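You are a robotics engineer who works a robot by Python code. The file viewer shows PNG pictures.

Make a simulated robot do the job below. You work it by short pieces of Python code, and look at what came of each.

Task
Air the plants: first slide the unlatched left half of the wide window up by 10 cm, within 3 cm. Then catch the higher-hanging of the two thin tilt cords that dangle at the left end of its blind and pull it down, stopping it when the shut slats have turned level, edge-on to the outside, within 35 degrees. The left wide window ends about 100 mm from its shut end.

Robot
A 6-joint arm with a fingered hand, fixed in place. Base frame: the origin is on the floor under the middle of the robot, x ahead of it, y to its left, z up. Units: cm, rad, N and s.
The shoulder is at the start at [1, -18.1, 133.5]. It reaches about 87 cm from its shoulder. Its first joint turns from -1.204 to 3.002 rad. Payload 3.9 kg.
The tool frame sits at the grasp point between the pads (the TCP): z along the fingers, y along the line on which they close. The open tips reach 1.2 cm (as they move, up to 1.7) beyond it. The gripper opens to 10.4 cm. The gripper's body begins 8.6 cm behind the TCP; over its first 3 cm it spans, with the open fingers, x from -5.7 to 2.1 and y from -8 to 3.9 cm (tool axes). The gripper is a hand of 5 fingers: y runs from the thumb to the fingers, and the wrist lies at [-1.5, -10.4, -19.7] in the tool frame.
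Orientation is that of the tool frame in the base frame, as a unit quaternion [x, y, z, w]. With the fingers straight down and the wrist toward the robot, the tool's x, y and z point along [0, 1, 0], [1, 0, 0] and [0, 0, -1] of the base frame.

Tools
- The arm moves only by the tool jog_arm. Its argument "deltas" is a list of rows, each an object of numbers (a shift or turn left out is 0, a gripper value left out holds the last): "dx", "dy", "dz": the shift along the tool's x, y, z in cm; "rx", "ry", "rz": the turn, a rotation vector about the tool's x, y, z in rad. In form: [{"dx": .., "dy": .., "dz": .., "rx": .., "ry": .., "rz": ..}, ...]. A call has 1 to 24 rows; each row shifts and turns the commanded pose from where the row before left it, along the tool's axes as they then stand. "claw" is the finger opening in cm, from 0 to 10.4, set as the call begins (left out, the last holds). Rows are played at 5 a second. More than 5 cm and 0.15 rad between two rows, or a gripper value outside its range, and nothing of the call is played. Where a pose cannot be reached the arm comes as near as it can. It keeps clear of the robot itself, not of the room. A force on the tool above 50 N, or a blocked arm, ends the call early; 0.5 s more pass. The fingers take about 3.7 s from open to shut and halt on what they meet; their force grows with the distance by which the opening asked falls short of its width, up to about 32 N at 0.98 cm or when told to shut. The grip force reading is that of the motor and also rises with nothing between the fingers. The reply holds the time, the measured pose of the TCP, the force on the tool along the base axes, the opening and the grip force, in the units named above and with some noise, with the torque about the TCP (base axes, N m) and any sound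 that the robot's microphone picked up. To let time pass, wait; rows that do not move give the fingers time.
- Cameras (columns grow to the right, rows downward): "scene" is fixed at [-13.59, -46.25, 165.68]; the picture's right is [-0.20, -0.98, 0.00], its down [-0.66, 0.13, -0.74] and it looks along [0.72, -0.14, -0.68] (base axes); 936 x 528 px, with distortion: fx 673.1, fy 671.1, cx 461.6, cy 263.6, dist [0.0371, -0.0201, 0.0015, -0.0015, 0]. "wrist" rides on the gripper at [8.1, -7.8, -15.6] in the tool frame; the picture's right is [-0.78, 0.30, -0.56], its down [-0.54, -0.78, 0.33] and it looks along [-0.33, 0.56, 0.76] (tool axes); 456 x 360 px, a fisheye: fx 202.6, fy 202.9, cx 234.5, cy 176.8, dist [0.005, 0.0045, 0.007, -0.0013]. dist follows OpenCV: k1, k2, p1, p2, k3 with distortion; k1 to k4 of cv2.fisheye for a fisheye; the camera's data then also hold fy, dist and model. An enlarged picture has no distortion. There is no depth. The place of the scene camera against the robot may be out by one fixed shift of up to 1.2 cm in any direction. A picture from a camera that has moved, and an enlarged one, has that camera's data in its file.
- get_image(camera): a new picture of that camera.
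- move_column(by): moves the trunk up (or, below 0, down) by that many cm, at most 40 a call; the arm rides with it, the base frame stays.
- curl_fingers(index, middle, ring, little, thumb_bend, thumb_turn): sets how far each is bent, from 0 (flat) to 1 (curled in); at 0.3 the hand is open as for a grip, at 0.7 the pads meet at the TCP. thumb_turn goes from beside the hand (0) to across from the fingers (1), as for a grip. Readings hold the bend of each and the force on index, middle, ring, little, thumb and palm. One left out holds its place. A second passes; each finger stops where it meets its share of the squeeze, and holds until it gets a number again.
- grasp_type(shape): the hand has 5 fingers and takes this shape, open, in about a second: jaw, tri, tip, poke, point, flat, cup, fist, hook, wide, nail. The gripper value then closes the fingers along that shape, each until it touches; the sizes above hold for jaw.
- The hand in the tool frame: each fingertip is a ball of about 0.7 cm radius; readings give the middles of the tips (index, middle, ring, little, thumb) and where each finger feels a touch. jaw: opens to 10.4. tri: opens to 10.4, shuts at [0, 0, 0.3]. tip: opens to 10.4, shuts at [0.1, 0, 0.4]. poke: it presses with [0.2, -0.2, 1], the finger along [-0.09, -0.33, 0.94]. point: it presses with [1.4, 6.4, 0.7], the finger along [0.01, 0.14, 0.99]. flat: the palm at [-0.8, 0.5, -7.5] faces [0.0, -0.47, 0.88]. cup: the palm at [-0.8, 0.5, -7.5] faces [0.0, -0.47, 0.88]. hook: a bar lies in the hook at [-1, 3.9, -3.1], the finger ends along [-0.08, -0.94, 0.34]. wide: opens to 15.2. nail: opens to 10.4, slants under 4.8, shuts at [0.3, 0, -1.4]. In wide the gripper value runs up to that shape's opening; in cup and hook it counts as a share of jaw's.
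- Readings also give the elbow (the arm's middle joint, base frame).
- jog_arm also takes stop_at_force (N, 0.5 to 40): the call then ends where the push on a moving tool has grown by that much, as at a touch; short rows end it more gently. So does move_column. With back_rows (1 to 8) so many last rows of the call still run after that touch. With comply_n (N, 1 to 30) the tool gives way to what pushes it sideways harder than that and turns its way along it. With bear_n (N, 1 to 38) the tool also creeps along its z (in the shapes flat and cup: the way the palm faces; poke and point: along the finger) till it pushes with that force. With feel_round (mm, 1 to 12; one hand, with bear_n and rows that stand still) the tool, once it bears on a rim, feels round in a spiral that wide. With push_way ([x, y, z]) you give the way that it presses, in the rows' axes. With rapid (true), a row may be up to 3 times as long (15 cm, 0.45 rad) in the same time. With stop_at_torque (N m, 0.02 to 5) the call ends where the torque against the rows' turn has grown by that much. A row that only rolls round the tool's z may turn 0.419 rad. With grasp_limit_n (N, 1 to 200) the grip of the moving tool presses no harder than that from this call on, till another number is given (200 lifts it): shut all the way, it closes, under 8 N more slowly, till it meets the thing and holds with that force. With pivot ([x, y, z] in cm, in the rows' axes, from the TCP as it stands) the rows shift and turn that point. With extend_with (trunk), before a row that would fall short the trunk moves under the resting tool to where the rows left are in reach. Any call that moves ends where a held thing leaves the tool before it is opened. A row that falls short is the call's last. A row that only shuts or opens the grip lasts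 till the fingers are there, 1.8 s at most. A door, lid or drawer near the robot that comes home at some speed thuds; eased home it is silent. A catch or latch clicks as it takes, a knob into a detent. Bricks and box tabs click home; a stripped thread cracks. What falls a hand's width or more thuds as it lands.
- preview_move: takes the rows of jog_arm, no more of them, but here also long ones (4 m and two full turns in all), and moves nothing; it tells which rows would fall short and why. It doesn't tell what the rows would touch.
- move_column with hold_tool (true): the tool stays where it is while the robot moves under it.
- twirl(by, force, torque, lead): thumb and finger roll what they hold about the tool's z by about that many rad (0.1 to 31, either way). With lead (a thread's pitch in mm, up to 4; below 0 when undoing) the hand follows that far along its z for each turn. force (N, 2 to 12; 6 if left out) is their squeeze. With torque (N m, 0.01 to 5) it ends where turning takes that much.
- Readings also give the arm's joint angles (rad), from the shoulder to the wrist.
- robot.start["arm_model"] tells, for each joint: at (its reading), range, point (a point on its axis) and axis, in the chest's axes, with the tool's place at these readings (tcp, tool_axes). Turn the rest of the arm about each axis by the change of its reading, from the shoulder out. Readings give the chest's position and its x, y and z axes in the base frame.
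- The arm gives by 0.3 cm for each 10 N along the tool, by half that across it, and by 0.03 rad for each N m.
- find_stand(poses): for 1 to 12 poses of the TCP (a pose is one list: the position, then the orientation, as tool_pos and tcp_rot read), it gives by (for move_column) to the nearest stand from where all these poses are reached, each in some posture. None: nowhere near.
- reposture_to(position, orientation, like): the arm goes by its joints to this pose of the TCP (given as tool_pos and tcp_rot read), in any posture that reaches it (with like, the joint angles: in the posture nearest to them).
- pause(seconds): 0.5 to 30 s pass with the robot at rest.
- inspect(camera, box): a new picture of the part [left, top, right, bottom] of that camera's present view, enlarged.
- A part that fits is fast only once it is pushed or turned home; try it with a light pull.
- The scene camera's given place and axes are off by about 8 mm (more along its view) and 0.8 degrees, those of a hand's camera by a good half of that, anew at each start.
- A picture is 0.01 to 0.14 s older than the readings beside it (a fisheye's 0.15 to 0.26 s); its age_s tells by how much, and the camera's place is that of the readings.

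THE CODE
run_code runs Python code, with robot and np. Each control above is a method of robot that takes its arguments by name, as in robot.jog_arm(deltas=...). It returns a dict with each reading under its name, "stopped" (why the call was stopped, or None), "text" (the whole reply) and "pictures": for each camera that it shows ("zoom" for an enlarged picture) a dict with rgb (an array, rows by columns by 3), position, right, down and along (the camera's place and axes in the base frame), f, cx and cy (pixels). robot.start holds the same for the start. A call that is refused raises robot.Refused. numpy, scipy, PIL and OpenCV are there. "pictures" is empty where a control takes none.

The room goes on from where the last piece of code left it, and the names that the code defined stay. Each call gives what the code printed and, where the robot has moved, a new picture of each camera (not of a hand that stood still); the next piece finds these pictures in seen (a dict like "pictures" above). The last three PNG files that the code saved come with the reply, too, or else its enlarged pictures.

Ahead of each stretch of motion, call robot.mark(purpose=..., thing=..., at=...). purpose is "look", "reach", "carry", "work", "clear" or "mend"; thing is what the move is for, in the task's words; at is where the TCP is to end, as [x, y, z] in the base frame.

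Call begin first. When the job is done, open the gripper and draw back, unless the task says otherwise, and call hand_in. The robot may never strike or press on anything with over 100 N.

Request:
begin()

```text
The code runs in /workdir/runs/start0.
t: 0.0
tool_pos: [48.07, -16.62, 113.93]
tcp_rot: [0.707, 0.707, 0.0, -0.001]
wrist_force: [-0.5, -0.7, 0.3]
moment: [-0.02, 0.0, -0.02]
opening: 10.37
finger_force: 0.0
shape: jaw
bend: [0.3, 0.3, 0.3, 0.3, 0.3, 0.97]
finger forces: [0.1, 0.0, 0.0, 0.1, 0.0, 0.0]
fingertips: [[0.63, 5.8, 0.32], [-1.13, 5.95, 0.42], [-2.77, 5.85, -0.01], [-4.33, 5.77, -1.89], [0.0, -5.86, 0.23]]
joint angles: [0.607, 0.274, 0.0, 2.066, -2.838, 2.007, -3.0]
elbow: [21.72, -27.17, 109.01]
trunk travel left (down, up): [-43.7, 2.0]
chest position: [-2.83, -0.31, 133.43]
chest axes: [[1.0, 0.0002, -0.0026], [-0.0002, 1.0, 0.0024], [0.0026, -0.0024, 1.0]]
at 0 s; pictures: scene, wrist
```

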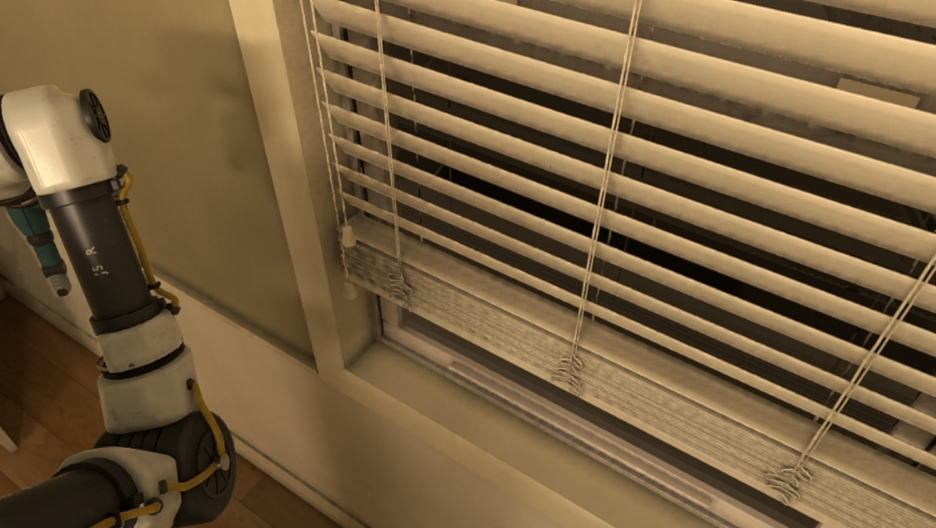

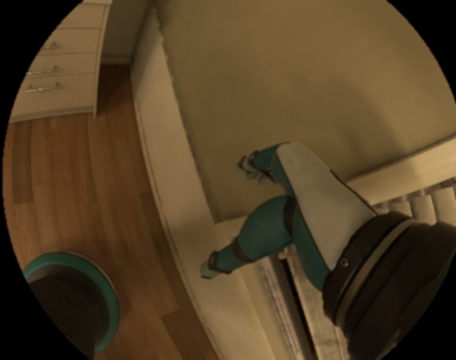

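```python
import json
from PIL import Image
s=robot.start
print({k:v for k,v in s.items() if k not in('pictures','text')})
for c,p in s['pictures'].items():
    print(c,{k:v for k,v in p.items() if k!='rgb'})
def save(p,name,scale=1):
    im=Image.fromarray(p['rgb'] if isinstance(p,dict) else p)
    if scale!=1: im=im.resize((int(im.width*scale),int(im.height*scale)),Image.LANCZOS)
    im.save(name)
z1=robot.inspect(camera='scene',box=[290,190,490,390])
z2=robot.inspect(camera='scene',box=[400,290,800,528])
print(z1['text'])
for z in (z1,z2):
    print({k:v for k,v in z['pictures']['zoom'].items() if k!='rgb'},z['pictures']['zoom']['rgb'].shape)
save(z1['pictures']['zoom'],'z1.png');save(z2['pictures']['zoom'],'z2.png')
save(s['pictures']['wrist'],'w0.png',2.5)
```

```text
{'stopped': None, 't': 0.0, 'tool_pos': [48.07, -16.62, 113.93], 'tcp_rot': [0.707, 0.707, 0.0, -0.001], 'wrist_force': [-0.5, -0.7, 0.3], 'moment': [-0.02, 0.0, -0.02], 'opening': 10.37, 'finger_force': 0.0, 'shape': 'jaw', 'bend': [0.3, 0.3, 0.3, 0.3, 0.3, 0.97], 'finger forces': [0.1, 0.0, 0.0, 0.1, 0.0, 0.0], 'fingertips': [[0.63, 5.8, 0.32], [-1.13, 5.95, 0.42], [-2.77, 5.85, -0.01], [-4.33, 5.77, -1.89], [0.0, -5.86, 0.23]], 'joint angles': [0.607, 0.274, 0.0, 2.066, -2.838, 2.007, -3.0], 'elbow': [21.72, -27.17, 109.01], 'trunk travel left (down, up)': [-43.7, 2.0], 'chest position': [-2.83, -0.31, 133.43], 'chest axes': [[1.0, 0.0002, -0.0026], [-0.0002, 1.0, 0.0024], [0.0026, -0.0024, 1.0]], 'arm_model': {'at': [0.60807, 0.27489, 0.0, 2.0663, -2.8386, 2.0073, -2.99987], 'range': [[-1.15192, 2.96706], [-0.40143, 2.56563], [0.0, 0.0], [0.03491, 2.51327], [-2.86234, 2.86234], [-2.00713, 2.00713], [-3.00197, 3.00197]], 'point': [[3.86, -10.85, 0.13], [3.86, -17.82, 0.15], [9.33, -20.53, -7.68], [24.54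, -26.86, -24.24], [31.61, -26.3, -16.99], [40.38, -17.49, 0.57], [43.71, -17.5, -3.82]], 'axis': [[0.0, -1.0, 0.0024], [-0.8202, -0.0013, -0.5721], [0.0, 0.0, 0.0], [-0.1553, -0.9619, 0.2249], [0.4597, 0.1311, 0.8783], [-0.1128, 0.9897, -0.0887], [0.6039, -0.0026, -0.797]], 'slides': [False, False, False, False, False, False, False], 'tcp': [50.88, -16.05, -19.14], 'tool_axes': [[-0.0002, 1.0, -0.0035], [1.0, 0.0002, 0.0026], [0.0026, -0.0035, -1.0]]}}
scene {'position': array([-13.59, -46.25, 165.68]), 'right': array([-0.1965, -0.9805,  0.    ]), 'down': array([-0.6624,  0.1327, -0.7373]), 'along': array([ 0.723 , -0.1449, -0.6755]), 'f': 673.1, 'cx': 461.6, 'cy': 263.6, 'fy': 671.1, 'dist': array([ 0.0371, -0.0201,  0.0015, -0.0015,  0.    ]), 'model': 'radial', 'age_s': 0.039}
wrist {'position': array([ 40.38,  -8.52, 129.61]), 'right': array([ 0.297 , -0.7767,  0.5555]), 'down': array([-0.7772, -0.5346, -0.3319]), 'along': array([ 0.5548, -0.3331, -0.7624]), 'f': 202.6, 'cx': 234.5, 'cy': 176.8, 'fy': 202.9, 'dist': array([ 0.005 ,  0.0045,  0.007 , -0.0013]), 'model': 'fisheye', 'age_s': 0.26}
2.62 times; it has an f, cx and cy of its own
{'position': array([-13.59, -46.25, 165.68]), 'right': array([-0.1965, -0.9805,  0.    ]), 'down': array([-0.6624,  0.1327, -0.7373]), 'along': array([ 0.723 , -0.1449, -0.6755]), 'f': 1765.8, 'cx': 654.9, 'cy': 193.7, 'age_s': 0.039} (526, 936, 3)
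{'position': array([-13.59, -46.25, 165.68]), 'right': array([-0.1965, -0.9805,  0.    ]), 'down': array([-0.6624,  0.1327, -0.7373]), 'along': array([ 0.723 , -0.1449, -0.6755]), 'f': 1491.8, 'cx': 163.3, 'cy': -57.8, 'age_s': 0.039} (526, 936, 3)
at 0 s; pictures: z1.png, z2.png, w0.png
```

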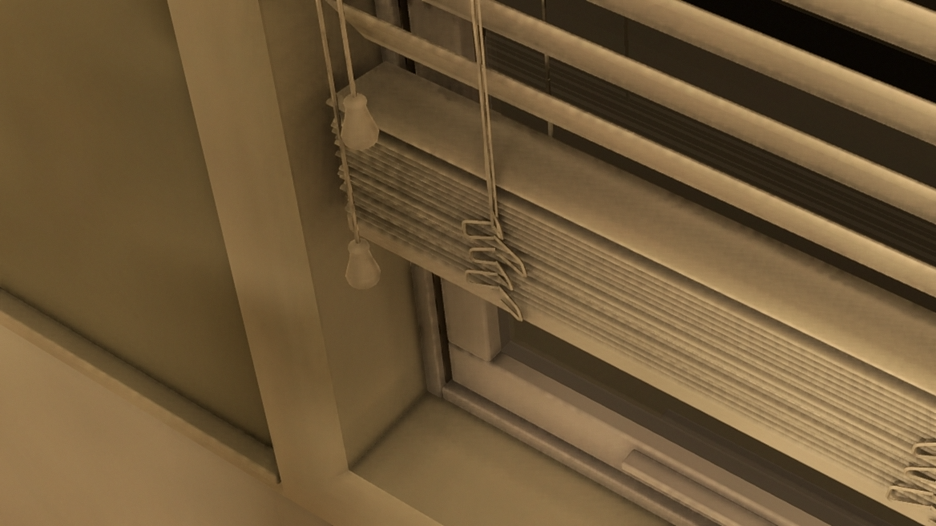

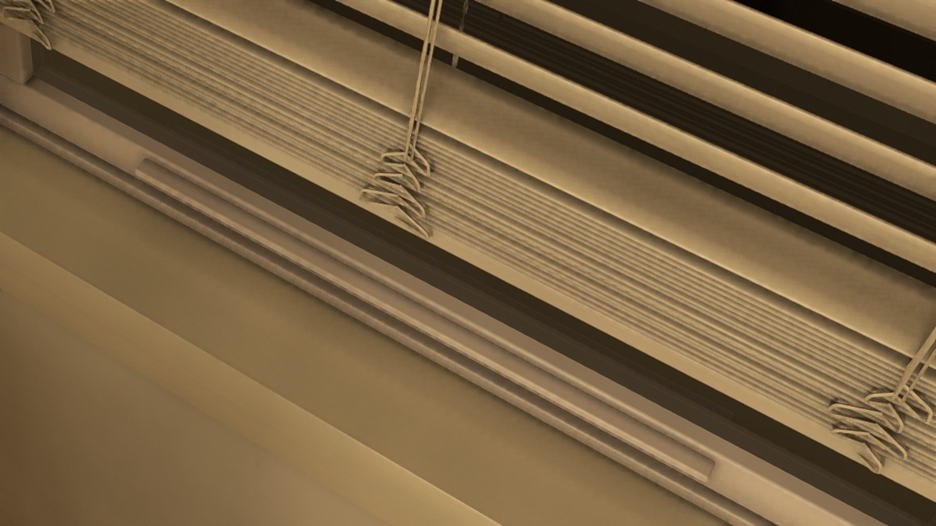

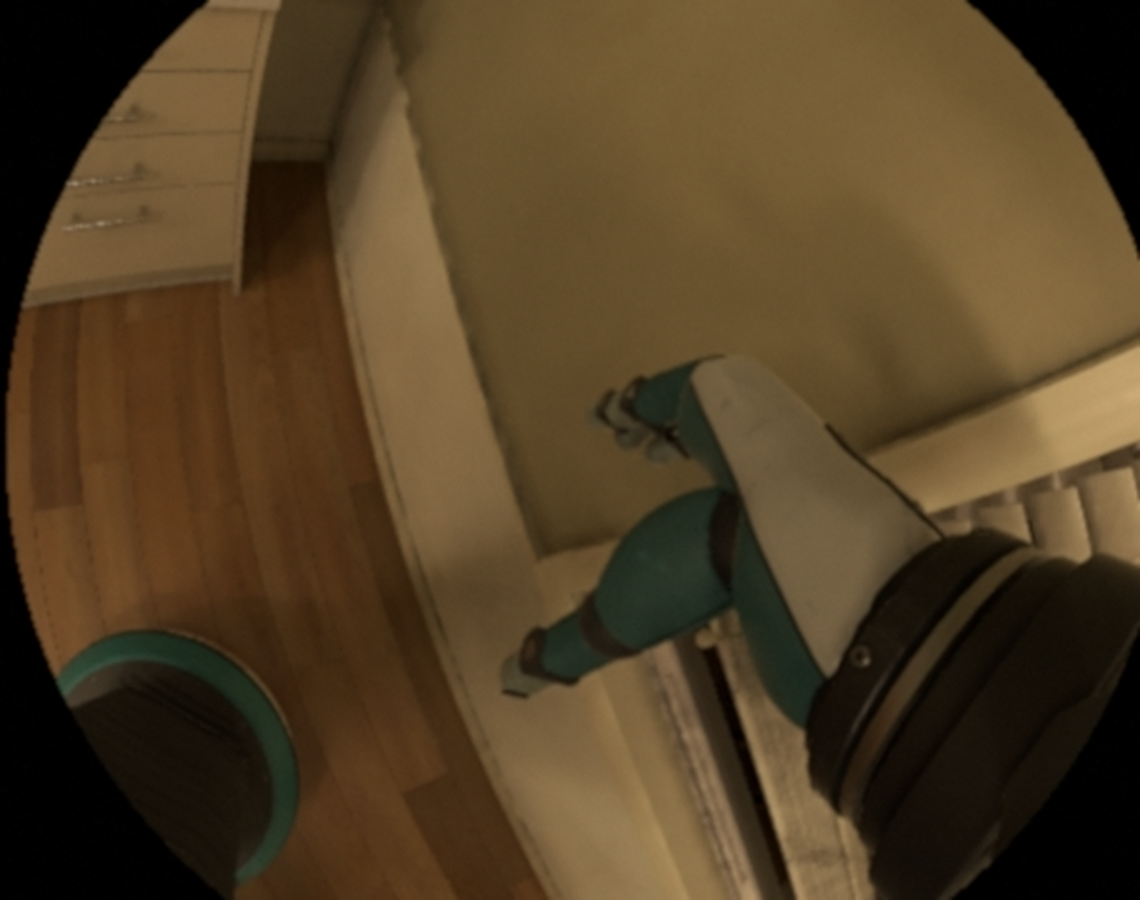

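```python
import cv2
from scipy.spatial.transform import Rotation as Rot
np.set_printoptions(precision=3,suppress=True)
def camR(p): return np.stack([p['right'],p['down'],p['along']],1)
def ray(p,u,v):
    K=np.array([[p['f'],0,p['cx']],[0,p.get('fy',p['f']),p['cy']],[0,0,1.]])
    pt=np.array([[[u,v]]],float)
    if p.get('model')=='fisheye':
        x=(u-p['cx'])/p['f'];y=(v-p['cy'])/p['fy'];td=np.hypot(x,y);k=p['dist'];t=td
        for _ in range(30): t=td/(1+k[0]*t**2+k[1]*t**4+k[2]*t**6+k[3]*t**8)
        d=np.array([x/td*np.sin(t),y/td*np.sin(t),np.cos(t)])
    elif 'dist' in p:
        n=cv2.undistortPoints(pt,K,np.array(p['dist']))[0,0]; d=np.array([n[0],n[1],1])
    else: d=np.array([(u-p['cx'])/p['f'],(v-p['cy'])/p['f'],1])
    d=camR(p)@d
    return np.array(p['position'],float),d/np.linalg.norm(d)
def proj(p,X):
    X=np.atleast_2d(np.array(X,float)); c=(X-p['position'])@camR(p)
    K=np.array([[p['f'],0,p['cx']],[0,p.get('fy',p['f']),p['cy']],[0,0,1.]])
    if p.get('model')=='fisheye':
        r=np.hypot(c[:,0],c[:,1]);t=np.arctan2(r,c[:,2]);k=p['dist'];td=t*(1+k[0]*t**2+k[1]*t**4+k[2]*t**6+k[3]*t**8)
        return np.stack([p['cx']+p['f']*td*c[:,0]/r,p['cy']+p['fy']*td*c[:,1]/r],1)
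    d=np.array(p['dist']) if 'dist' in p else np.zeros(5)
    return cv2.projectPoints(c,np.zeros(3),np.zeros(3),K,d)[0][:,0]
def tri(*rays):
    A=np.zeros((3,3));b=np.zeros(3)
    for o,d in rays:
        M=np.eye(3)-np.outer(d,d);A+=M;b+=M@o
    X=np.linalg.solve(A,b)
    return X,[float(np.linalg.norm(np.cross(X-o,d))) for o,d in rays]
def enh(p,g=0.7):
    a=(p['rgb'] if isinstance(p,dict) else p).astype(float)
    a=a/np.percentile(a.reshape(-1,3),99.5,axis=0)
    return (np.clip(a,0,1)**g*255).astype(np.uint8)
def zoom(cam,box,name=None):
    z=robot.inspect(camera=cam,box=box)['pictures']['zoom']
    if name: save(enh(z),name)
    return z
S0=s['pictures']['scene'];W0=s['pictures']['wrist']
Z1=z1['pictures']['zoom'];Z2=z2['pictures']['zoom']
ZW=zoom('wrist',[195,200,355,360],'a.png')
Z3=zoom('scene',[420,335,540,405],'b.png')
Z4=zoom('scene',[640,460,760,528],'c.png')
print({k:v for k,v in ZW.items() if k!='rgb'},ZW['rgb'].shape)
```

```text
{'position': array([ 40.38,  -8.52, 129.61]), 'right': array([ 0.297, -0.777,  0.555]), 'down': array([-0.777, -0.535, -0.332]), 'along': array([ 0.555, -0.333, -0.762]), 'f': 331.3, 'cx': 110.3, 'cy': -38.6, 'age_s': 0.26} (456, 456, 3)
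at 0 s; pictures: a.png, b.png, c.png
```

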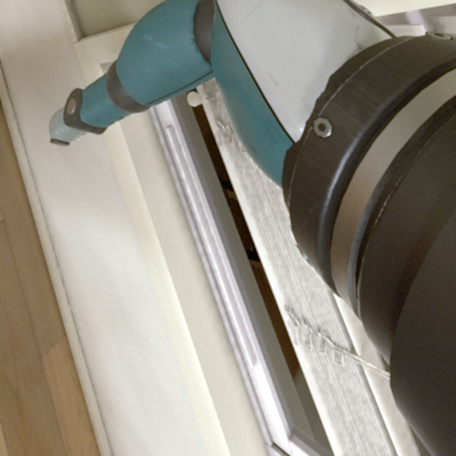

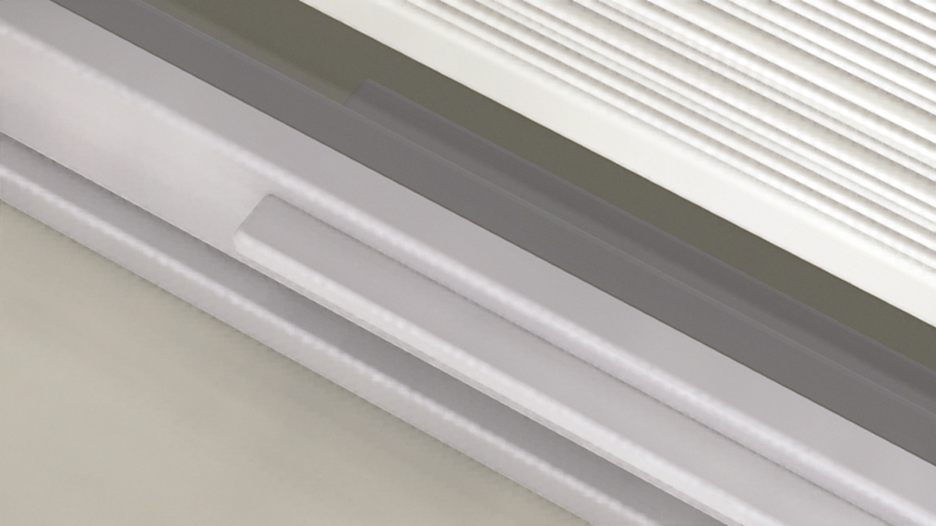

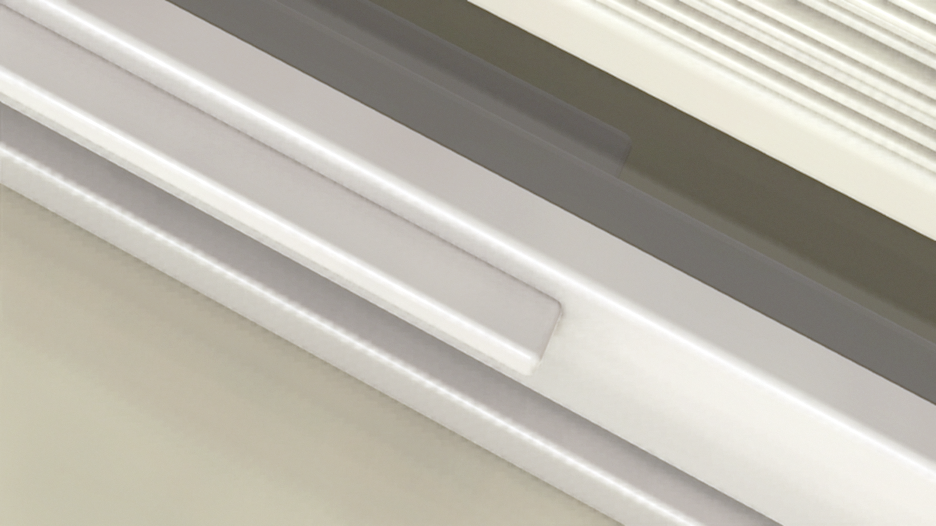

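```python
ZWa=zoom('wrist',[235,235,305,305]); save(enh(ZWa),'a.png',2)
ZWb=zoom('wrist',[270,295,335,360]); save(enh(ZWb),'b.png',2)
save(enh(ZW),'c.png',2)
for z in (ZWa,ZWb): print(z['f'],z['cx'],z['cy'],z['rgb'].shape)
```

```text
969.1 22.4 -285.6 (456, 456, 3)
613.7 -70.8 -407.7 (456, 456, 3)
at 0 s; pictures: a.png, b.png, c.png
```

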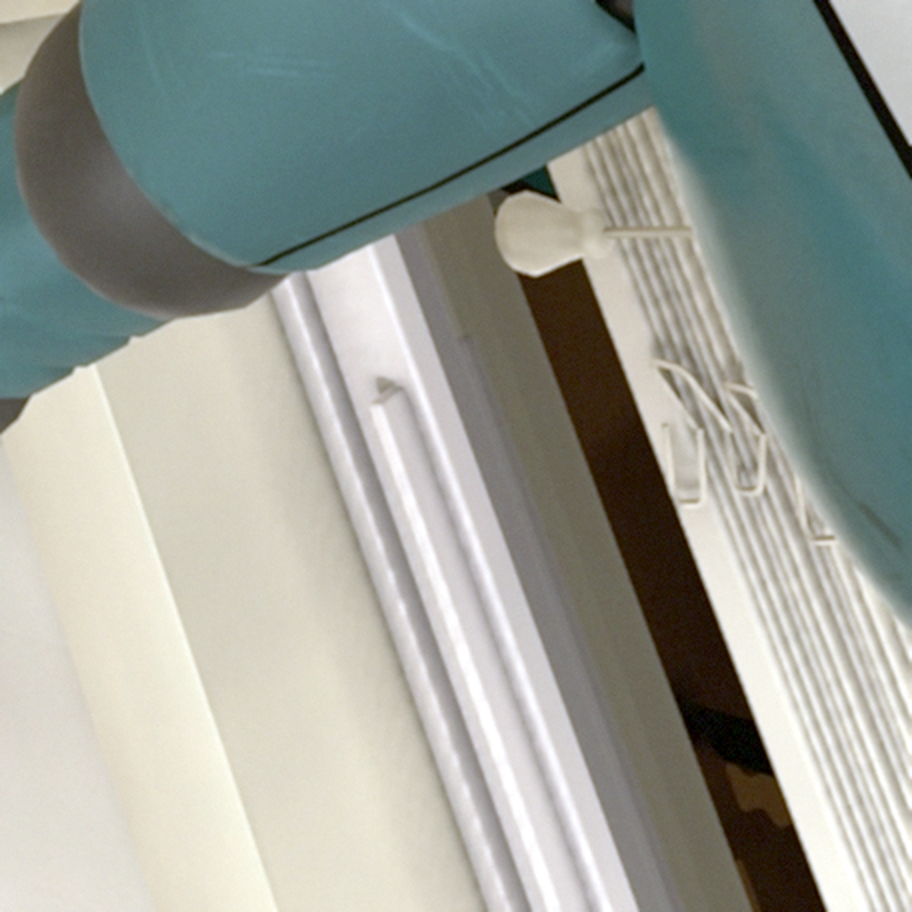

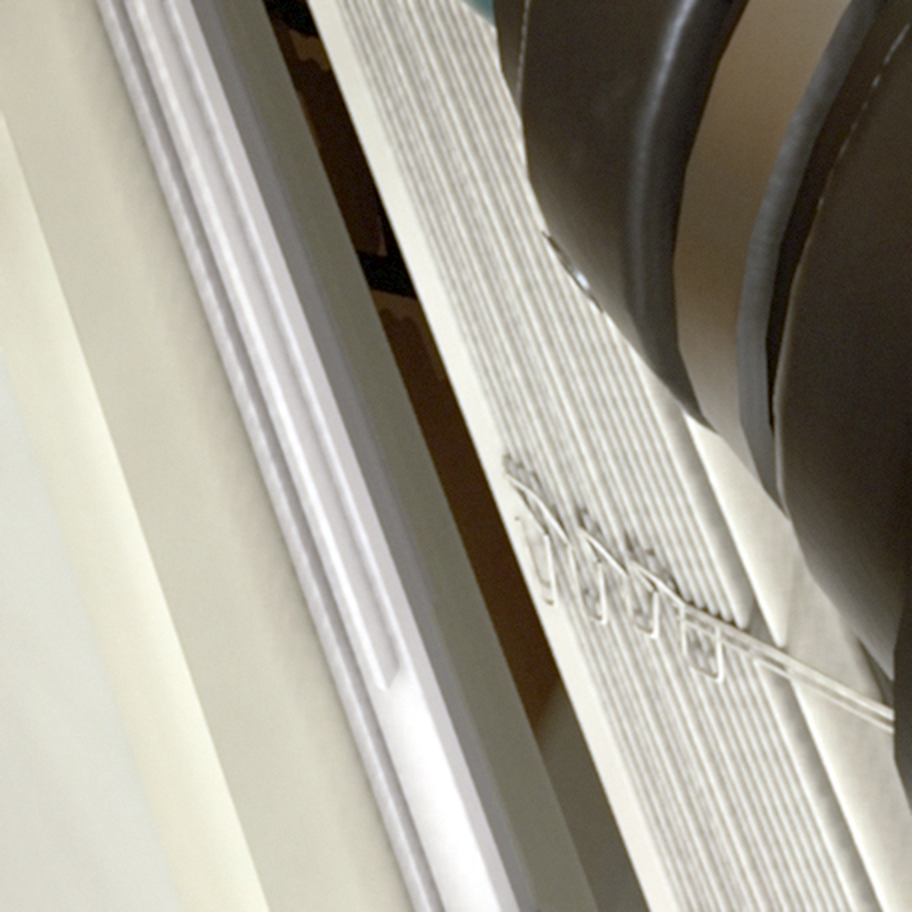

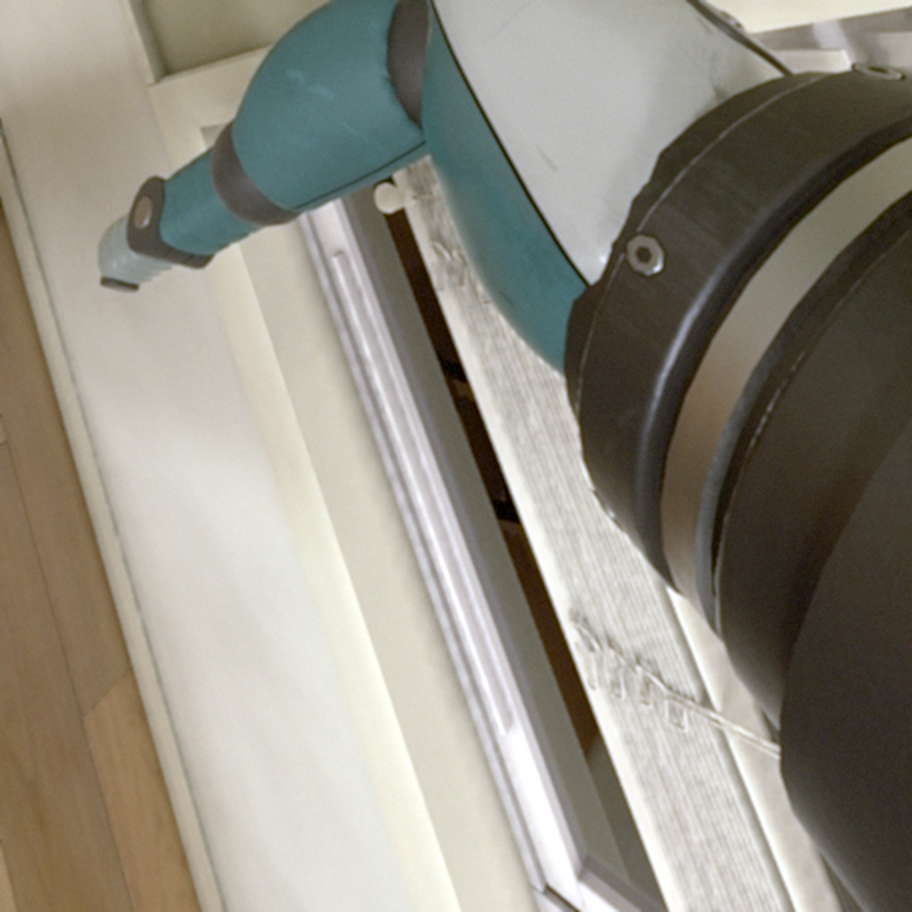

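```python
pairs={
'lipL_front':((Z3,238,230),(ZWa,378/2,405/2)),
'lipL_back':((Z3,270,194),(ZWa,402/2,389/2)),
'lipR_front':((Z4,538,364),(ZWb,386/2,690/2)),
'lipR_back':((Z4,564,304),(ZWb,403/2,668/2)),
'low tassel':((Z1,363,270),(ZWa,535/2,235/2)),
'low tassel top':((Z1,358,239),(ZWa,606/2,233/2)),
'casing corner':((Z1,348,469),(ZW,201/2,127/2)),
'dado corner':((Z1,273,448),(ZW,165/2,74/2)),
'mid ladder':((Z2,410,153),(ZWb,683/2,607/2)),
'loop':((Z2,430,238),(ZWb,552/2,604/2)),
'loop1':((Z1,521,321),(ZWa,692/2,506/2)),
}
for k,(a,b) in pairs.items():
    print(k,*tri(ray(*a),ray(*b)))
# wall direction from lines
def linedir(p,a,b):
    n=np.cross(ray(p,*a)[1],ray(p,*b)[1]); d=np.cross(n,[0,0,1]); d/=np.linalg.norm(d); return d,np.degrees(np.arctan2(d[1],d[0]))
n=np.cross(ray(Z3,270,194)[1],ray(Z4,564,304)[1]);d=np.cross(n,[0,0,1]);d/=np.linalg.norm(d);print(d,np.degrees(np.arctan2(d[1],d[0])))
print(linedir(Z2,(0,234),(500,524)))
print(linedir(ZW,(240/2,250/2),(457/2,910/2)))
```

```text
lipL_front [ 55.56  -57.429  76.186] [1.7904357605597, 1.7904357605597039]
lipL_back [ 56.395 -58.327  76.199] [1.7978616700429562, 1.7978616700429428]
lipR_front [ 25.093 -89.235  74.27 ] [1.6081185820068604, 1.6081185820068644]
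lipR_back [ 26.007 -90.165  74.491] [1.5958774114583527, 1.595877411458349]
low tassel [ 55.434 -43.344  96.258] [1.7549926637904827, 1.7549926637904758]
low tassel top [ 55.488 -43.349  98.456] [1.8208347788748447, 1.8208347788748636]
casing corner [ 61.239 -40.1    73.257] [1.4830852629149747, 1.483085262914969]
dado corner [ 64.691 -35.107  72.224] [1.6726330937754668, 1.6726330937754768]
mid ladder [ 35.501 -69.803  98.946] [1.7485815209586915, 1.7485815209586677]
loop [ 33.581 -71.006  93.566] [1.5632115364731787, 1.5632115364731816]
loop1 [ 51.979 -51.517  94.356] [1.5687342211116941, 1.5687342211117181]
[ 0.713  0.701 -0.   ] 44.54732545234271
(array([ 0.709,  0.706, -0.   ]), np.float64(44.871891712788944))
(array([ 0.718,  0.697, -0.   ]), np.float64(44.15062523942336))
at 0 s; pictures: none, as the robot has not moved
```

```python
def pose(r): return np.array(r['tool_pos'],float),Rot.from_quat(r['tcp_rot']).as_matrix()
P,R=pose(s)
tips=P+np.array(s['fingertips'])@R.T
print(tips)
print(proj(S0,tips));print(proj(W0,tips))
def draw(z,pts,name,scale=1,g=0.7):
    im=cv2.resize(enh(z,g),None,fx=scale,fy=scale,interpolation=cv2.INTER_CUBIC)
    for i,q in enumerate(proj(z,pts)):
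        q=(q+0.5)*scale-0.5
        if np.abs(q).max()<5000:
            cv2.circle(im,(int(round(q[0])),int(round(q[1]))),3,(255,0,0),-1);cv2.putText(im,str(i),(int(q[0])+4,int(q[1])-4),0,0.5,(255,0,0),1)
    Image.fromarray(im).save(name)
ZH=zoom('scene',[0,180,160,320]);draw(ZH,tips,'a.png')
ZH2=zoom('wrist',[180,135,330,290]);draw(ZH2,tips,'b.png',2)
ZT=zoom('scene',[200,0,560,210],'c.png')
```

```text
[[ 53.87  -15.99  113.603]
 [ 54.019 -17.749 113.5  ]
 [ 53.92  -19.39  113.928]
 [ 53.843 -20.953 115.806]
 [ 42.21  -16.62  113.708]]
[[ 94.301 244.518]
 [110.99  242.433]
 [124.524 238.431]
 [133.31  224.833]
 [ 78.282 314.393]]
[[242.855 166.038]
 [254.499 173.981]
 [267.143 181.092]
 [288.015 183.648]
 [210.962 273.331]]
at 0 s; pictures: a.png, b.png, c.png
```

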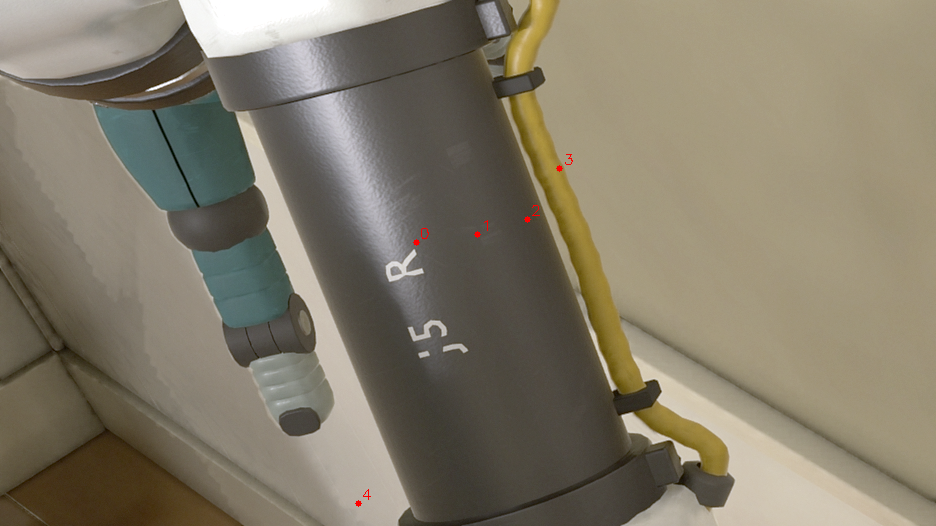

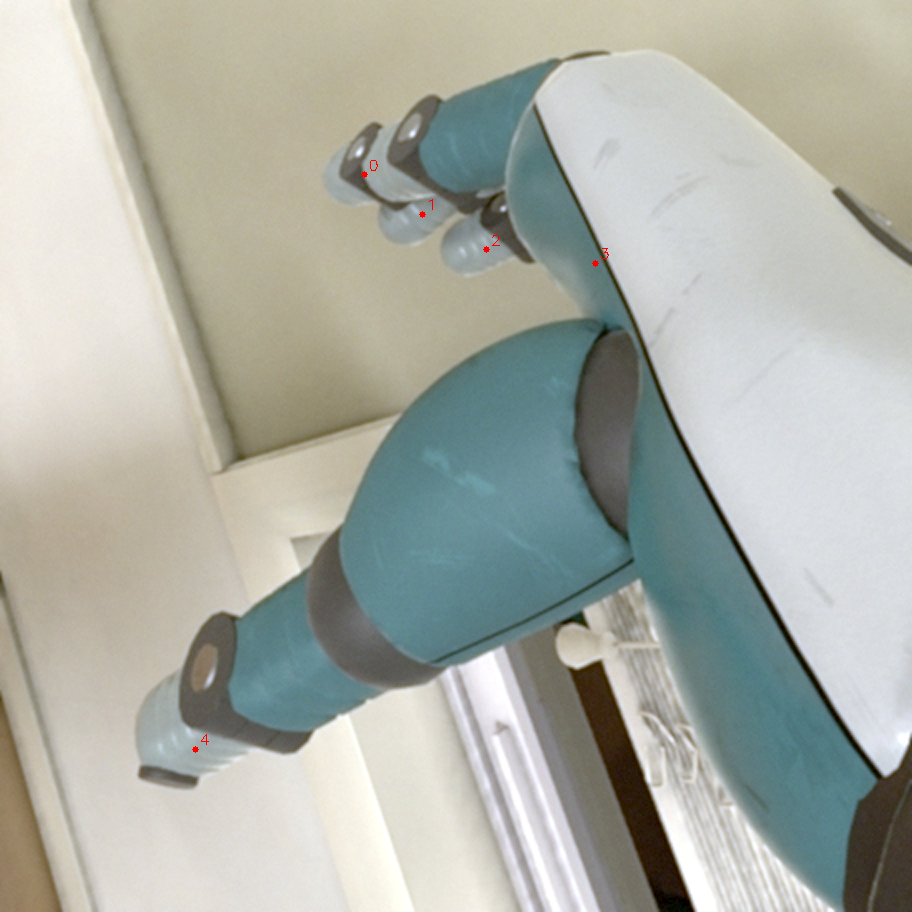

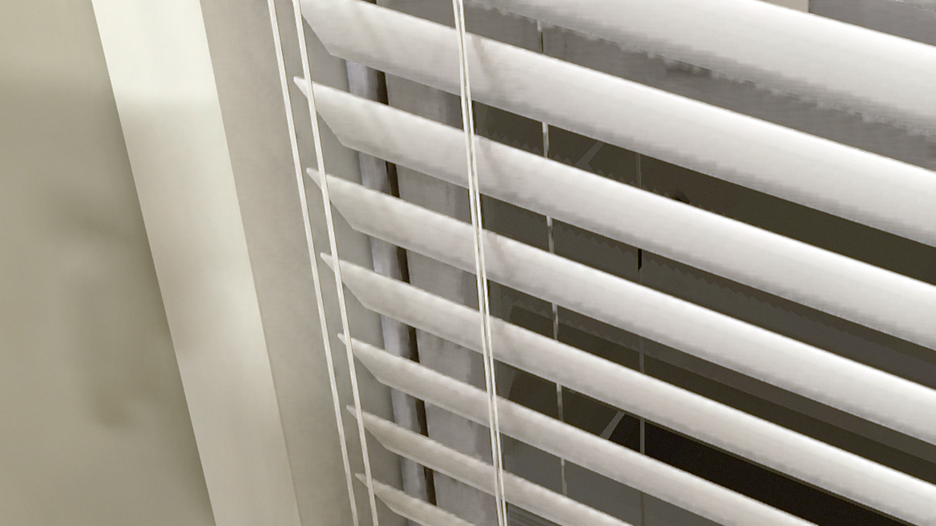

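```python
from scipy.optimize import least_squares
def tag(z,kind,r=None):
    z['kind']=kind
    if r is not None: z['P'],z['R']=pose(r)
    return z
for z in (S0,Z1,Z2,Z3,Z4,ZH,ZT): tag(z,'s')
for z in (W0,ZW,ZWa,ZWb,ZH2): tag(z,'w',s)
cal=np.zeros(12)
def cray(z,u,v,c=None):
    c=cal if c is None else c
    o,d=ray(z,u,v);C=camR(z);k=c[:6] if z['kind']=='s' else c[6:12]
    return o+C@k[:3], C@Rot.from_rotvec(k[3:]).apply(C.T@d)
def ccam(z,c=None):
    c=cal if c is None else c
    C=camR(z);k=c[:6] if z['kind']=='s' else c[6:12]
    q=dict(z);q['position']=z['position']+C@k[:3];C2=C@Rot.from_rotvec(k[3:]).as_matrix()
    q['right'],q['down'],q['along']=C2.T
    return q
known=[((ZH,298,408),tips[4]),((ZH2,177/2,735/2),tips[4]),((ZH2,347/2,177/2),tips[0]),((ZH2,405/2,217/2),tips[1]),((ZH2,468/2,248/2),tips[2])]
vlines=[(ZT,(92,0),ZT,(215,524)),(ZT,(270,0),Z1,(357,236)),(ZT,(200,0),Z1,(348,469))]
hlines=[(Z3,(270,194),Z4,(564,304)),(Z2,(0,234),Z2,(500,524)),(ZW,(120,125),ZW,(457/2,455)),(ZT,(465,33),ZT,(935,171)),(ZWa,(201,389/2),ZWb,(403/2,334))]
def angres(o,d,X):
    v=X-o;v/=np.linalg.norm(v);return np.cross(d,v)
def BA(pairs,known,vlines,hlines):
    names=list(pairs)
    def f(x):
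        c=x[:12];a=x[12];r=[c[:3]/1.1,c[3:6]/0.012,c[6:9]/0.35,c[9:12]/0.006]
        for i,k in enumerate(names):
            for ob in pairs[k]: r.append(angres(*cray(*ob,c),x[13+3*i:16+3*i])/0.002)
        for ob,X in known:
            o,d=cray(*ob,c); r.append(np.cross(d,X-o)/0.15)
        for L,dv in ((vlines,np.array([0,0,1.])),(hlines,np.array([np.cos(a),np.sin(a),0]))):
            for za,pa,zb,pb in L:
                da=cray(za,*pa,c)[1];db=cray(zb,*pb,c)[1];n=np.cross(da,db); r.append([n@dv/0.0012])
        return np.concatenate(r)
    x0=np.concatenate([cal,[np.pi/4]]+[tri(*[cray(*ob) for ob in pairs[k]])[0] for k in names])
    sol=least_squares(f,x0)
    cov=np.linalg.pinv(sol.jac.T@sol.jac);sd=np.sqrt(np.diag(cov))
    return sol.x[:12],sol.x[12],{k:sol.x[13+3*i:16+3*i] for i,k in enumerate(names)},{k:sd[13+3*i:16+3*i] for i,k in enumerate(names)},sol
cal,wa,pts,sds,sol=BA(pairs,known,vlines,hlines)
print(cal,np.degrees(wa),sol.cost)
U=np.array([np.cos(wa),np.sin(wa),0]);N=np.array([np.sin(wa),-np.cos(wa),0]);Zv=np.array([0,0,1.]);Wm=np.stack([N,U,Zv],1)
for k in pts: print(k,pts[k],'n,u,z',pts[k]@Wm,sds[k])
```

```text
[ 0.536  1.861  0.969 -0.017  0.006  0.005  0.307  0.024 -0.303  0.003
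  0.002 -0.001] 44.486263100046195 12.197154397671094
lipL_front [ 55.23  -59.099  73.072] n,u,z [80.864 -2.011 73.072] [0.423 0.638 0.9  ]
lipL_back [ 56.085 -60.01   73.104] n,u,z [82.113 -2.039 73.104] [0.434 0.653 0.906]
lipR_front [ 23.759 -90.583  72.43 ] n,u,z [ 81.273 -46.524  72.43 ] [0.495 1.135 1.097]
lipR_back [ 24.688 -91.522  72.651] n,u,z [ 82.593 -46.52   72.651] [0.494 1.151 1.098]
low tassel [ 55.176 -44.752  93.713] n,u,z [70.591  8.004 93.713] [0.299 0.423 0.502]
low tassel top [ 55.186 -44.73   96.01 ] n,u,z [70.582  8.027 96.01 ] [0.292 0.421 0.47 ]
casing corner [ 61.741 -41.626  68.999] n,u,z [72.961 14.879 68.999] [0.47  0.426 0.955]
dado corner [ 65.616 -36.463  67.289] n,u,z [71.993 21.261 67.289] [0.532 0.377 1.016]
mid ladder [ 34.358 -70.943  97.496] n,u,z [ 74.688 -25.201  97.496] [0.337 0.767 0.565]
loop [ 32.419 -72.201  92.041] n,u,z [ 74.227 -27.466  92.041] [0.354 0.792 0.648]
loop1 [ 51.478 -52.967  92.162] n,u,z [73.86  -0.391 92.162] [0.306 0.522 0.547]
at 0 s; pictures: none, as the robot has not moved
```

```python
am=s['arm_model'];q_at=np.array(am['at']);rng=np.array(am['range']);jp=np.array(am['point']);ja=np.array(am['axis'])
T0=np.array(am['tcp']);R0=np.array(am['tool_axes']).T
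def chest(r): return np.array(r['chest position']),np.array(r['chest axes']).T
def fk(q,ch,full=False):
    Rc=np.eye(3);t=np.zeros(3);js=[]
    for i in range(7):
        js.append(Rc@jp[i]+t)
        if i==2: continue
        Ri=Rot.from_rotvec(ja[i]/np.linalg.norm(ja[i])*(q[i]-q_at[i])).as_matrix()
        t=t+Rc@(jp[i]-Ri@jp[i]);Rc=Rc@Ri
    p=ch[0]+ch[1]@(Rc@T0+t);Rr=Rot.from_matrix(ch[1]@Rc@R0).as_matrix()
    if full: return p,Rr,np.array(js)@ch[1].T+ch[0]
    return p,Rr
idx=[0,1,3,4,5,6]
def ik(p,Rt,ch,q0):
    def f(x):
        q=np.zeros(7);q[idx]=x;a,b=fk(q,ch);return np.concatenate([a-p,20*Rot.from_matrix(b@Rt.T).as_rotvec()])
    x0=np.clip(np.array(q0)[idx],rng[idx,0]+1e-4,rng[idx,1]-1e-4)
    so=least_squares(f,x0,bounds=(rng[idx,0],rng[idx,1]));q=np.zeros(7);q[idx]=so.x
    return q,np.linalg.norm(so.fun)
def allik(p,Rt,ch,n=25):
    out=[];g=np.random.default_rng(0)
    for _ in range(n):
        q,e=ik(p,Rt,ch,g.uniform(rng[:,0],rng[:,1]+1e-9))
        if e<0.05 and not any(np.abs(q-o).max()<0.05 for o in out): out.append(q)
    return out
ch0=chest(s);print(fk(q_at,ch0,True))
def palmup(phi):
    phi=np.radians(phi);z=np.cos(phi)*N+np.sin(phi)*Zv;y=np.sin(phi)*N-np.cos(phi)*Zv
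    return np.stack([np.cross(y,z),y,z],1)
tipflat=np.array([-1,10.6,-2.])
poses=[]
for n_,z_ in((74,72),(81.6,71.5),(81.6,82.5),(70,81)):
    Rt=palmup(47);p=Wm@np.array([n_,-24,z_])-Rt@tipflat
    poses.append(list(map(float,p))+list(map(float,Rot.from_matrix(Rt).as_quat())))
    for dz in (-20,-30):
        print(n_,z_,dz,p,allik(p,Rt,(ch0[0]+[0,0,dz],ch0[1]),12))
print(robot.find_stand(poses=poses)['text'])
def onplane(ob,n_):
    o,d=cray(*ob);return (o+d*(n_-o@N)/(d@N))@Wm
for n_ in (69,70.6,72): print(onplane((Z1,359,131),n_),onplane((Z1,353,95),n_),onplane((ZT,296,0),n_),onplane((ZT,270,0),n_))
```

```text
(array([ 48.003, -16.304, 114.119]), array([[-0.   ,  1.   ,  0.   ],
       [ 1.   ,  0.   , -0.001],
       [-0.001,  0.   , -1.   ]]), array([[  1.033, -11.16 , 133.524],
       [  1.034, -18.13 , 133.527],
       [  6.484, -20.82 , 125.676],
       [ 21.652, -27.107, 109.062],
       [ 28.741, -26.563, 116.295],
       [ 37.555, -17.793, 133.853],
       [ 40.874, -17.792, 129.454]]))
74 72 -20 [ 29.543 -65.754  80.692] [array([-0.546,  0.916,  0.   ,  1.597,  1.875,  1.056,  2.334]), array([-0.49 ,  0.842,  0.   ,  1.155, -1.601, -0.971, -0.338])]
74 72 -30 [ 29.543 -65.754  80.692] [array([-0.994,  1.34 ,  0.   ,  1.548, -1.   , -1.327, -0.39 ])]
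81.6 71.5 -20 [ 34.868 -71.176  80.192] [array([-0.243,  0.837,  0.   ,  1.277,  1.712,  0.815,  2.423]), array([-0.175,  0.827,  0.   ,  0.81 , -1.874, -0.809, -0.131])]
81.6 71.5 -30 [ 34.868 -71.176  80.192] [array([-0.507,  1.101,  0.   ,  1.224, -1.305, -0.896, -0.422])]
81.6 82.5 -20 [ 34.868 -71.176  91.192] [array([-0.553,  1.144,  0.   ,  1.259, -1.245, -0.924, -0.432])]
81.6 82.5 -30 [ 34.868 -71.176  91.192] []
70 81 -20 [ 26.74  -62.9    89.692] [array([-1.07 ,  1.309,  0.   ,  1.636, -1.028, -1.426, -0.411])]
70 81 -30 [ 26.74  -62.9    89.692] []
by: None
[ 69.      4.914 106.777] [ 69.      4.947 109.053] [ 69.      4.898 137.505] [ 69.      6.326 137.183]
[ 70.6     6.587 104.785] [ 70.6     6.621 107.14 ] [ 70.6     6.571 136.589] [ 70.6     8.049 136.256]
[ 72.      8.051 103.041] [ 72.      8.086 105.467] [ 72.      8.034 135.787] [ 72.      9.556 135.444]
at 0 s; pictures: scene, wrist
```

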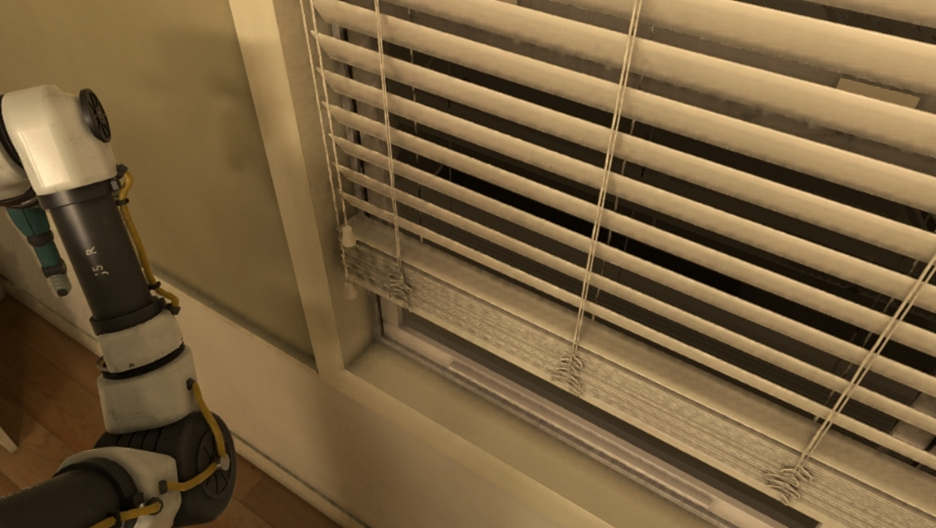

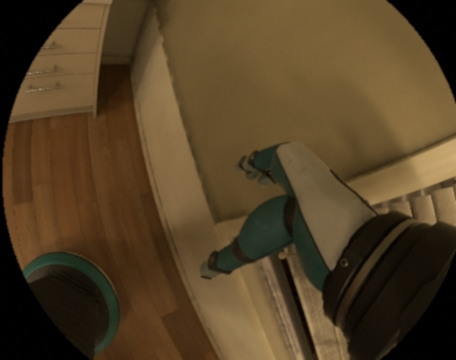

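```python
def plist(p,Rt): return list(map(float,p))+list(map(float,Rot.from_matrix(Rt).as_quat()))
for phi in (47,40,30,15):
    for n_,z_ in((74,72),(81.6,71.5),(81.6,82.5),(72,81)):
        Rt=palmup(phi);p=Wm@np.array([n_,-24,z_])-Rt@tipflat
        print(phi,n_,z_,robot.find_stand(poses=[plist(p,Rt)])['text'])
def row(P0,Ra,P1,Rb):
    d=Ra.T@(P1-P0);w=Rot.from_matrix(Ra.T@Rb).as_rotvec()
    return dict(dx=float(d[0]),dy=float(d[1]),dz=float(d[2]),rx=float(w[0]),ry=float(w[1]),rz=float(w[2]))
Rt=palmup(47);p=Wm@np.array([74,-24,92])-Rt@tipflat
print(robot.preview_move(deltas=[row(P,R,p,Rt)])['text'])
```

```text
47 74 72 by: -20.0
47 81.6 71.5 by: -20.0
47 81.6 82.5 by: -20.0
47 72 81 by: -10.0
40 74 72 by: -20.0
40 81.6 71.5 by: -20.0
40 81.6 82.5 by: -10.0
40 72 81 by: -10.0
30 74 72 by: -20.0
30 81.6 71.5 by: -20.0
30 81.6 82.5 by: -10.0
30 72 81 by: -10.0
15 74 72 by: -10.0
15 81.6 71.5 by: -20.0
15 81.6 82.5 by: -10.0
15 72 81 by: 0.0
would fall short: row 1 (row 1: joint 4, 5, 6 at its end (1 is at the shoulder); short by 53.5 cm and 2.845 rad; another posture of the arm reaches the last pose; with extend_with the robot looks for a place from which the rows are in reach)
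fingertips at the last pose, as now bent (base frame): [[32.2, -69.2, 97.2], [33.5, -68.1, 97.2], [34.5, -66.7, 96.9], [34.6, -64.7, 95.6], [26.6, -62.6, 105.1]]
at 0 s; pictures: scene, wrist
```

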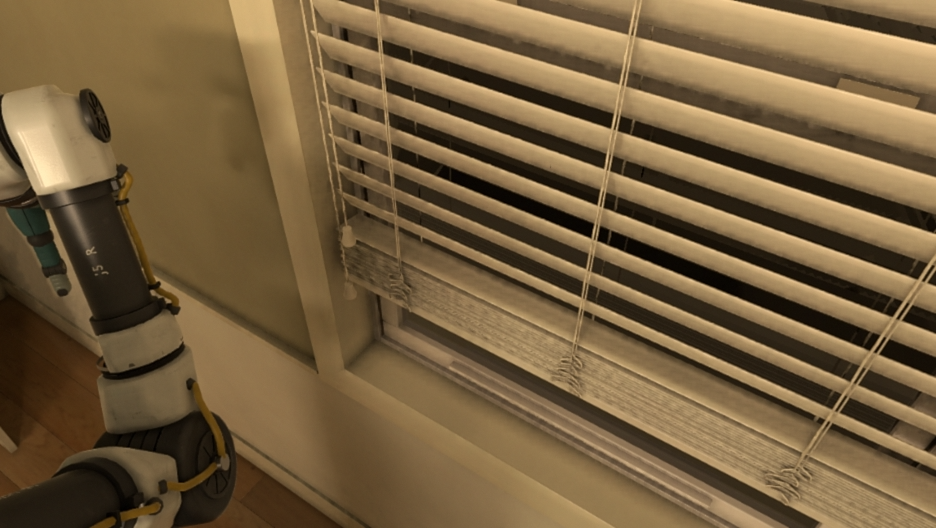

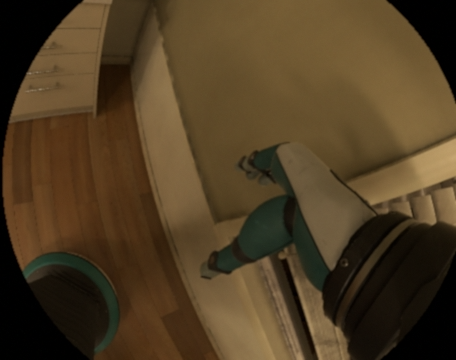

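```python
qB=np.array([-0.3,0.85,0,1.1,-1.6,-0.9,-0.3])
for dz in (-13,-16,-19):
    ch=(ch0[0]+[0,0,dz],ch0[1])
    for n_,z_ in((68,76),(74,72.5),(81.6,71),(81.6,82.5),(70,81)):
        Rt=palmup(45);p=Wm@np.array([n_,-24,z_])-Rt@tipflat
        q,e=ik(p,Rt,ch,qB);print(dz,n_,z_,q,round(e,2),fk(q,ch,True)[2][3])
def thumbup(yaw,pitch=0,roll=0):
    a=np.radians(yaw);z=np.cos(a)*N+np.sin(a)*U;x=Zv.copy();M=np.stack([x,np.cross(z,x),z],1)
    return M@Rot.from_rotvec([0,np.radians(pitch),0]).as_matrix()@Rot.from_rotvec([0,0,np.radians(roll)]).as_matrix()
ch=(ch0[0]+[0,0,-16],ch0[1])
for yaw in (0,30,60,90):
    for z_ in (108,100):
        print(yaw,z_,allik(Wm@np.array([70.6,6.6,z_]),thumbup(yaw),ch,14))
```

```text
-13 68 76 [-0.605  0.768  0.     1.253 -1.612 -1.041 -0.372] 0.0 [-10.064 -41.123  99.257]
-13 74 72.5 [-0.315  0.719  0.     0.887 -1.867 -0.92  -0.162] 0.0 [ -3.869 -39.926  95.927]
-13 81.6 71 [ 0.152  0.711  0.     0.285 -2.355 -0.906  0.208] 0.0 [  7.767 -39.713  96.173]
-13 81.6 82.5 [-0.328  0.937  0.     1.031 -1.58  -0.783 -0.315] 0.0 [ -2.467 -44.802 101.018]
-13 70 81 [-0.709  0.925  0.     1.401 -1.399 -1.085 -0.458] 0.0 [ -9.694 -44.555 103.472]
-16 68 76 [-0.697  0.851  0.     1.378 -1.481 -1.086 -0.441] 0.0 [-10.694 -43.021  98.895]
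-16 74 72.5 [-0.411  0.78   0.     1.038 -1.715 -0.92  -0.267] 0.0 [ -5.639 -41.404  94.767]
-16 81.6 71 [-0.038  0.761  0.     0.593 -2.099 -0.811  0.026] 0.0 [  3.093 -40.949  93.458]
-16 81.6 82.5 [-0.426  1.023  0.     1.147 -1.409 -0.82  -0.397] 0.0 [ -3.376 -46.386 100.604]
-16 70 81 [-0.833  1.054  0.     1.516 -1.247 -1.181 -0.484] 0.0 [ -9.055 -46.91  104.329]
-19 68 76 [-0.803  0.959  0.     1.496 -1.344 -1.162 -0.486] 0.0 [-10.574 -45.223  99.181]
-19 74 72.5 [-0.502  0.852  0.     1.172 -1.567 -0.943 -0.357] 0.0 [ -6.863 -43.037  93.996]
-19 81.6 71 [-0.154  0.816  0.     0.778 -1.905 -0.777 -0.11 ] 0.0 [  0.493 -42.233  91.658]
-19 81.6 82.5 [-0.547  1.138  0.     1.256 -1.233 -0.889 -0.444] 0.0 [ -3.637 -48.179 101.129]
-19 70 81 [-1.06   1.298  0.     1.634 -1.023 -1.385 -0.419] 0.0 [ -5.286 -50.001 107.561]
0 108 [array([ 0.538,  0.243,  0.   ,  1.829,  1.898,  1.54 , -0.786]), array([ 0.573,  0.144,  0.   ,  1.404, -1.377, -1.427,  2.731])]
0 100 [array([ 0.44 ,  0.212,  0.   ,  1.715,  1.852,  1.492, -0.581]), array([ 0.476,  0.136,  0.   ,  1.281, -1.416, -1.404,  2.952])]
30 108 [array([-0.871,  2.37 ,  0.   ,  2.028,  0.247, -1.612, -2.04 ]), array([ 0.285,  0.759,  0.   ,  2.074,  2.655,  1.381, -0.633]), array([ 0.3  ,  0.359,  0.   ,  1.806, -0.874, -1.091,  2.551])]
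30 100 [array([ 0.16 ,  0.642,  0.   ,  1.986,  2.483,  1.237, -0.512]), array([ 0.181,  0.34 ,  0.   ,  1.665, -1.037, -0.974,  2.817])]
60 108 [array([-0.039,  0.93 ,  0.   ,  1.896, -0.43 , -0.67 ,  2.893])]
60 100 [array([-0.094,  1.166,  0.   ,  1.941,  2.787,  0.734, -0.079])]
90 108 [array([-0.202,  1.571,  0.   ,  1.496, -2.361, -0.289, -0.787]), array([-0.44 ,  1.741,  0.   ,  1.446, -1.935, -0.49 , -1.037])]
90 100 [array([-0.076,  0.955,  0.   ,  1.519, -0.061,  0.203,  2.581])]
at 0 s; pictures: none, as the robot has not moved
```

```python
Rw=palmup(45);Ppre=Wm@np.array([67,-24,77])-Rw@tipflat
robot.mark(purpose='reach',thing='lift lip of the left half of the wide window',at=[float(v) for v in Ppre])
r=robot.move_column(by=-16)
print(r['text'])
```

```text
t: 2.5
tool_pos: [48.52, -16.64, 94.94]
tcp_rot: [0.707, 0.707, -0.015, -0.02]
wrist_force: [0.1, 0.5, -0.4]
moment: [-0.02, -0.01, 0.01]
opening: 10.37
finger_force: 0.1
shape: jaw
bend: [0.3, 0.3, 0.3, 0.3, 0.3, 0.97]
finger forces: [0.0, 0.0, 0.0, 0.1, 0.0, 0.0]
fingertips: [[0.63, 5.8, 0.32], [-1.13, 5.95, 0.42], [-2.77, 5.85, -0.01], [-4.33, 5.77, -1.89], [0.0, -5.86, 0.23]]
joint angles: [0.627, 0.291, 0.0, 2.096, -2.813, 2.016, -2.978]
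elbow: [22.06, -27.75, 91.23]
trunk travel left (down, up): [-27.7, 18.0]
chest position: [-0.58, -0.22, 117.19]
chest axes: [[0.9961, 0.0002, -0.0879], [0.0, 1.0, 0.0022], [0.0879, -0.0022, 0.9961]]
at 3 s; pictures: scene, wrist
```

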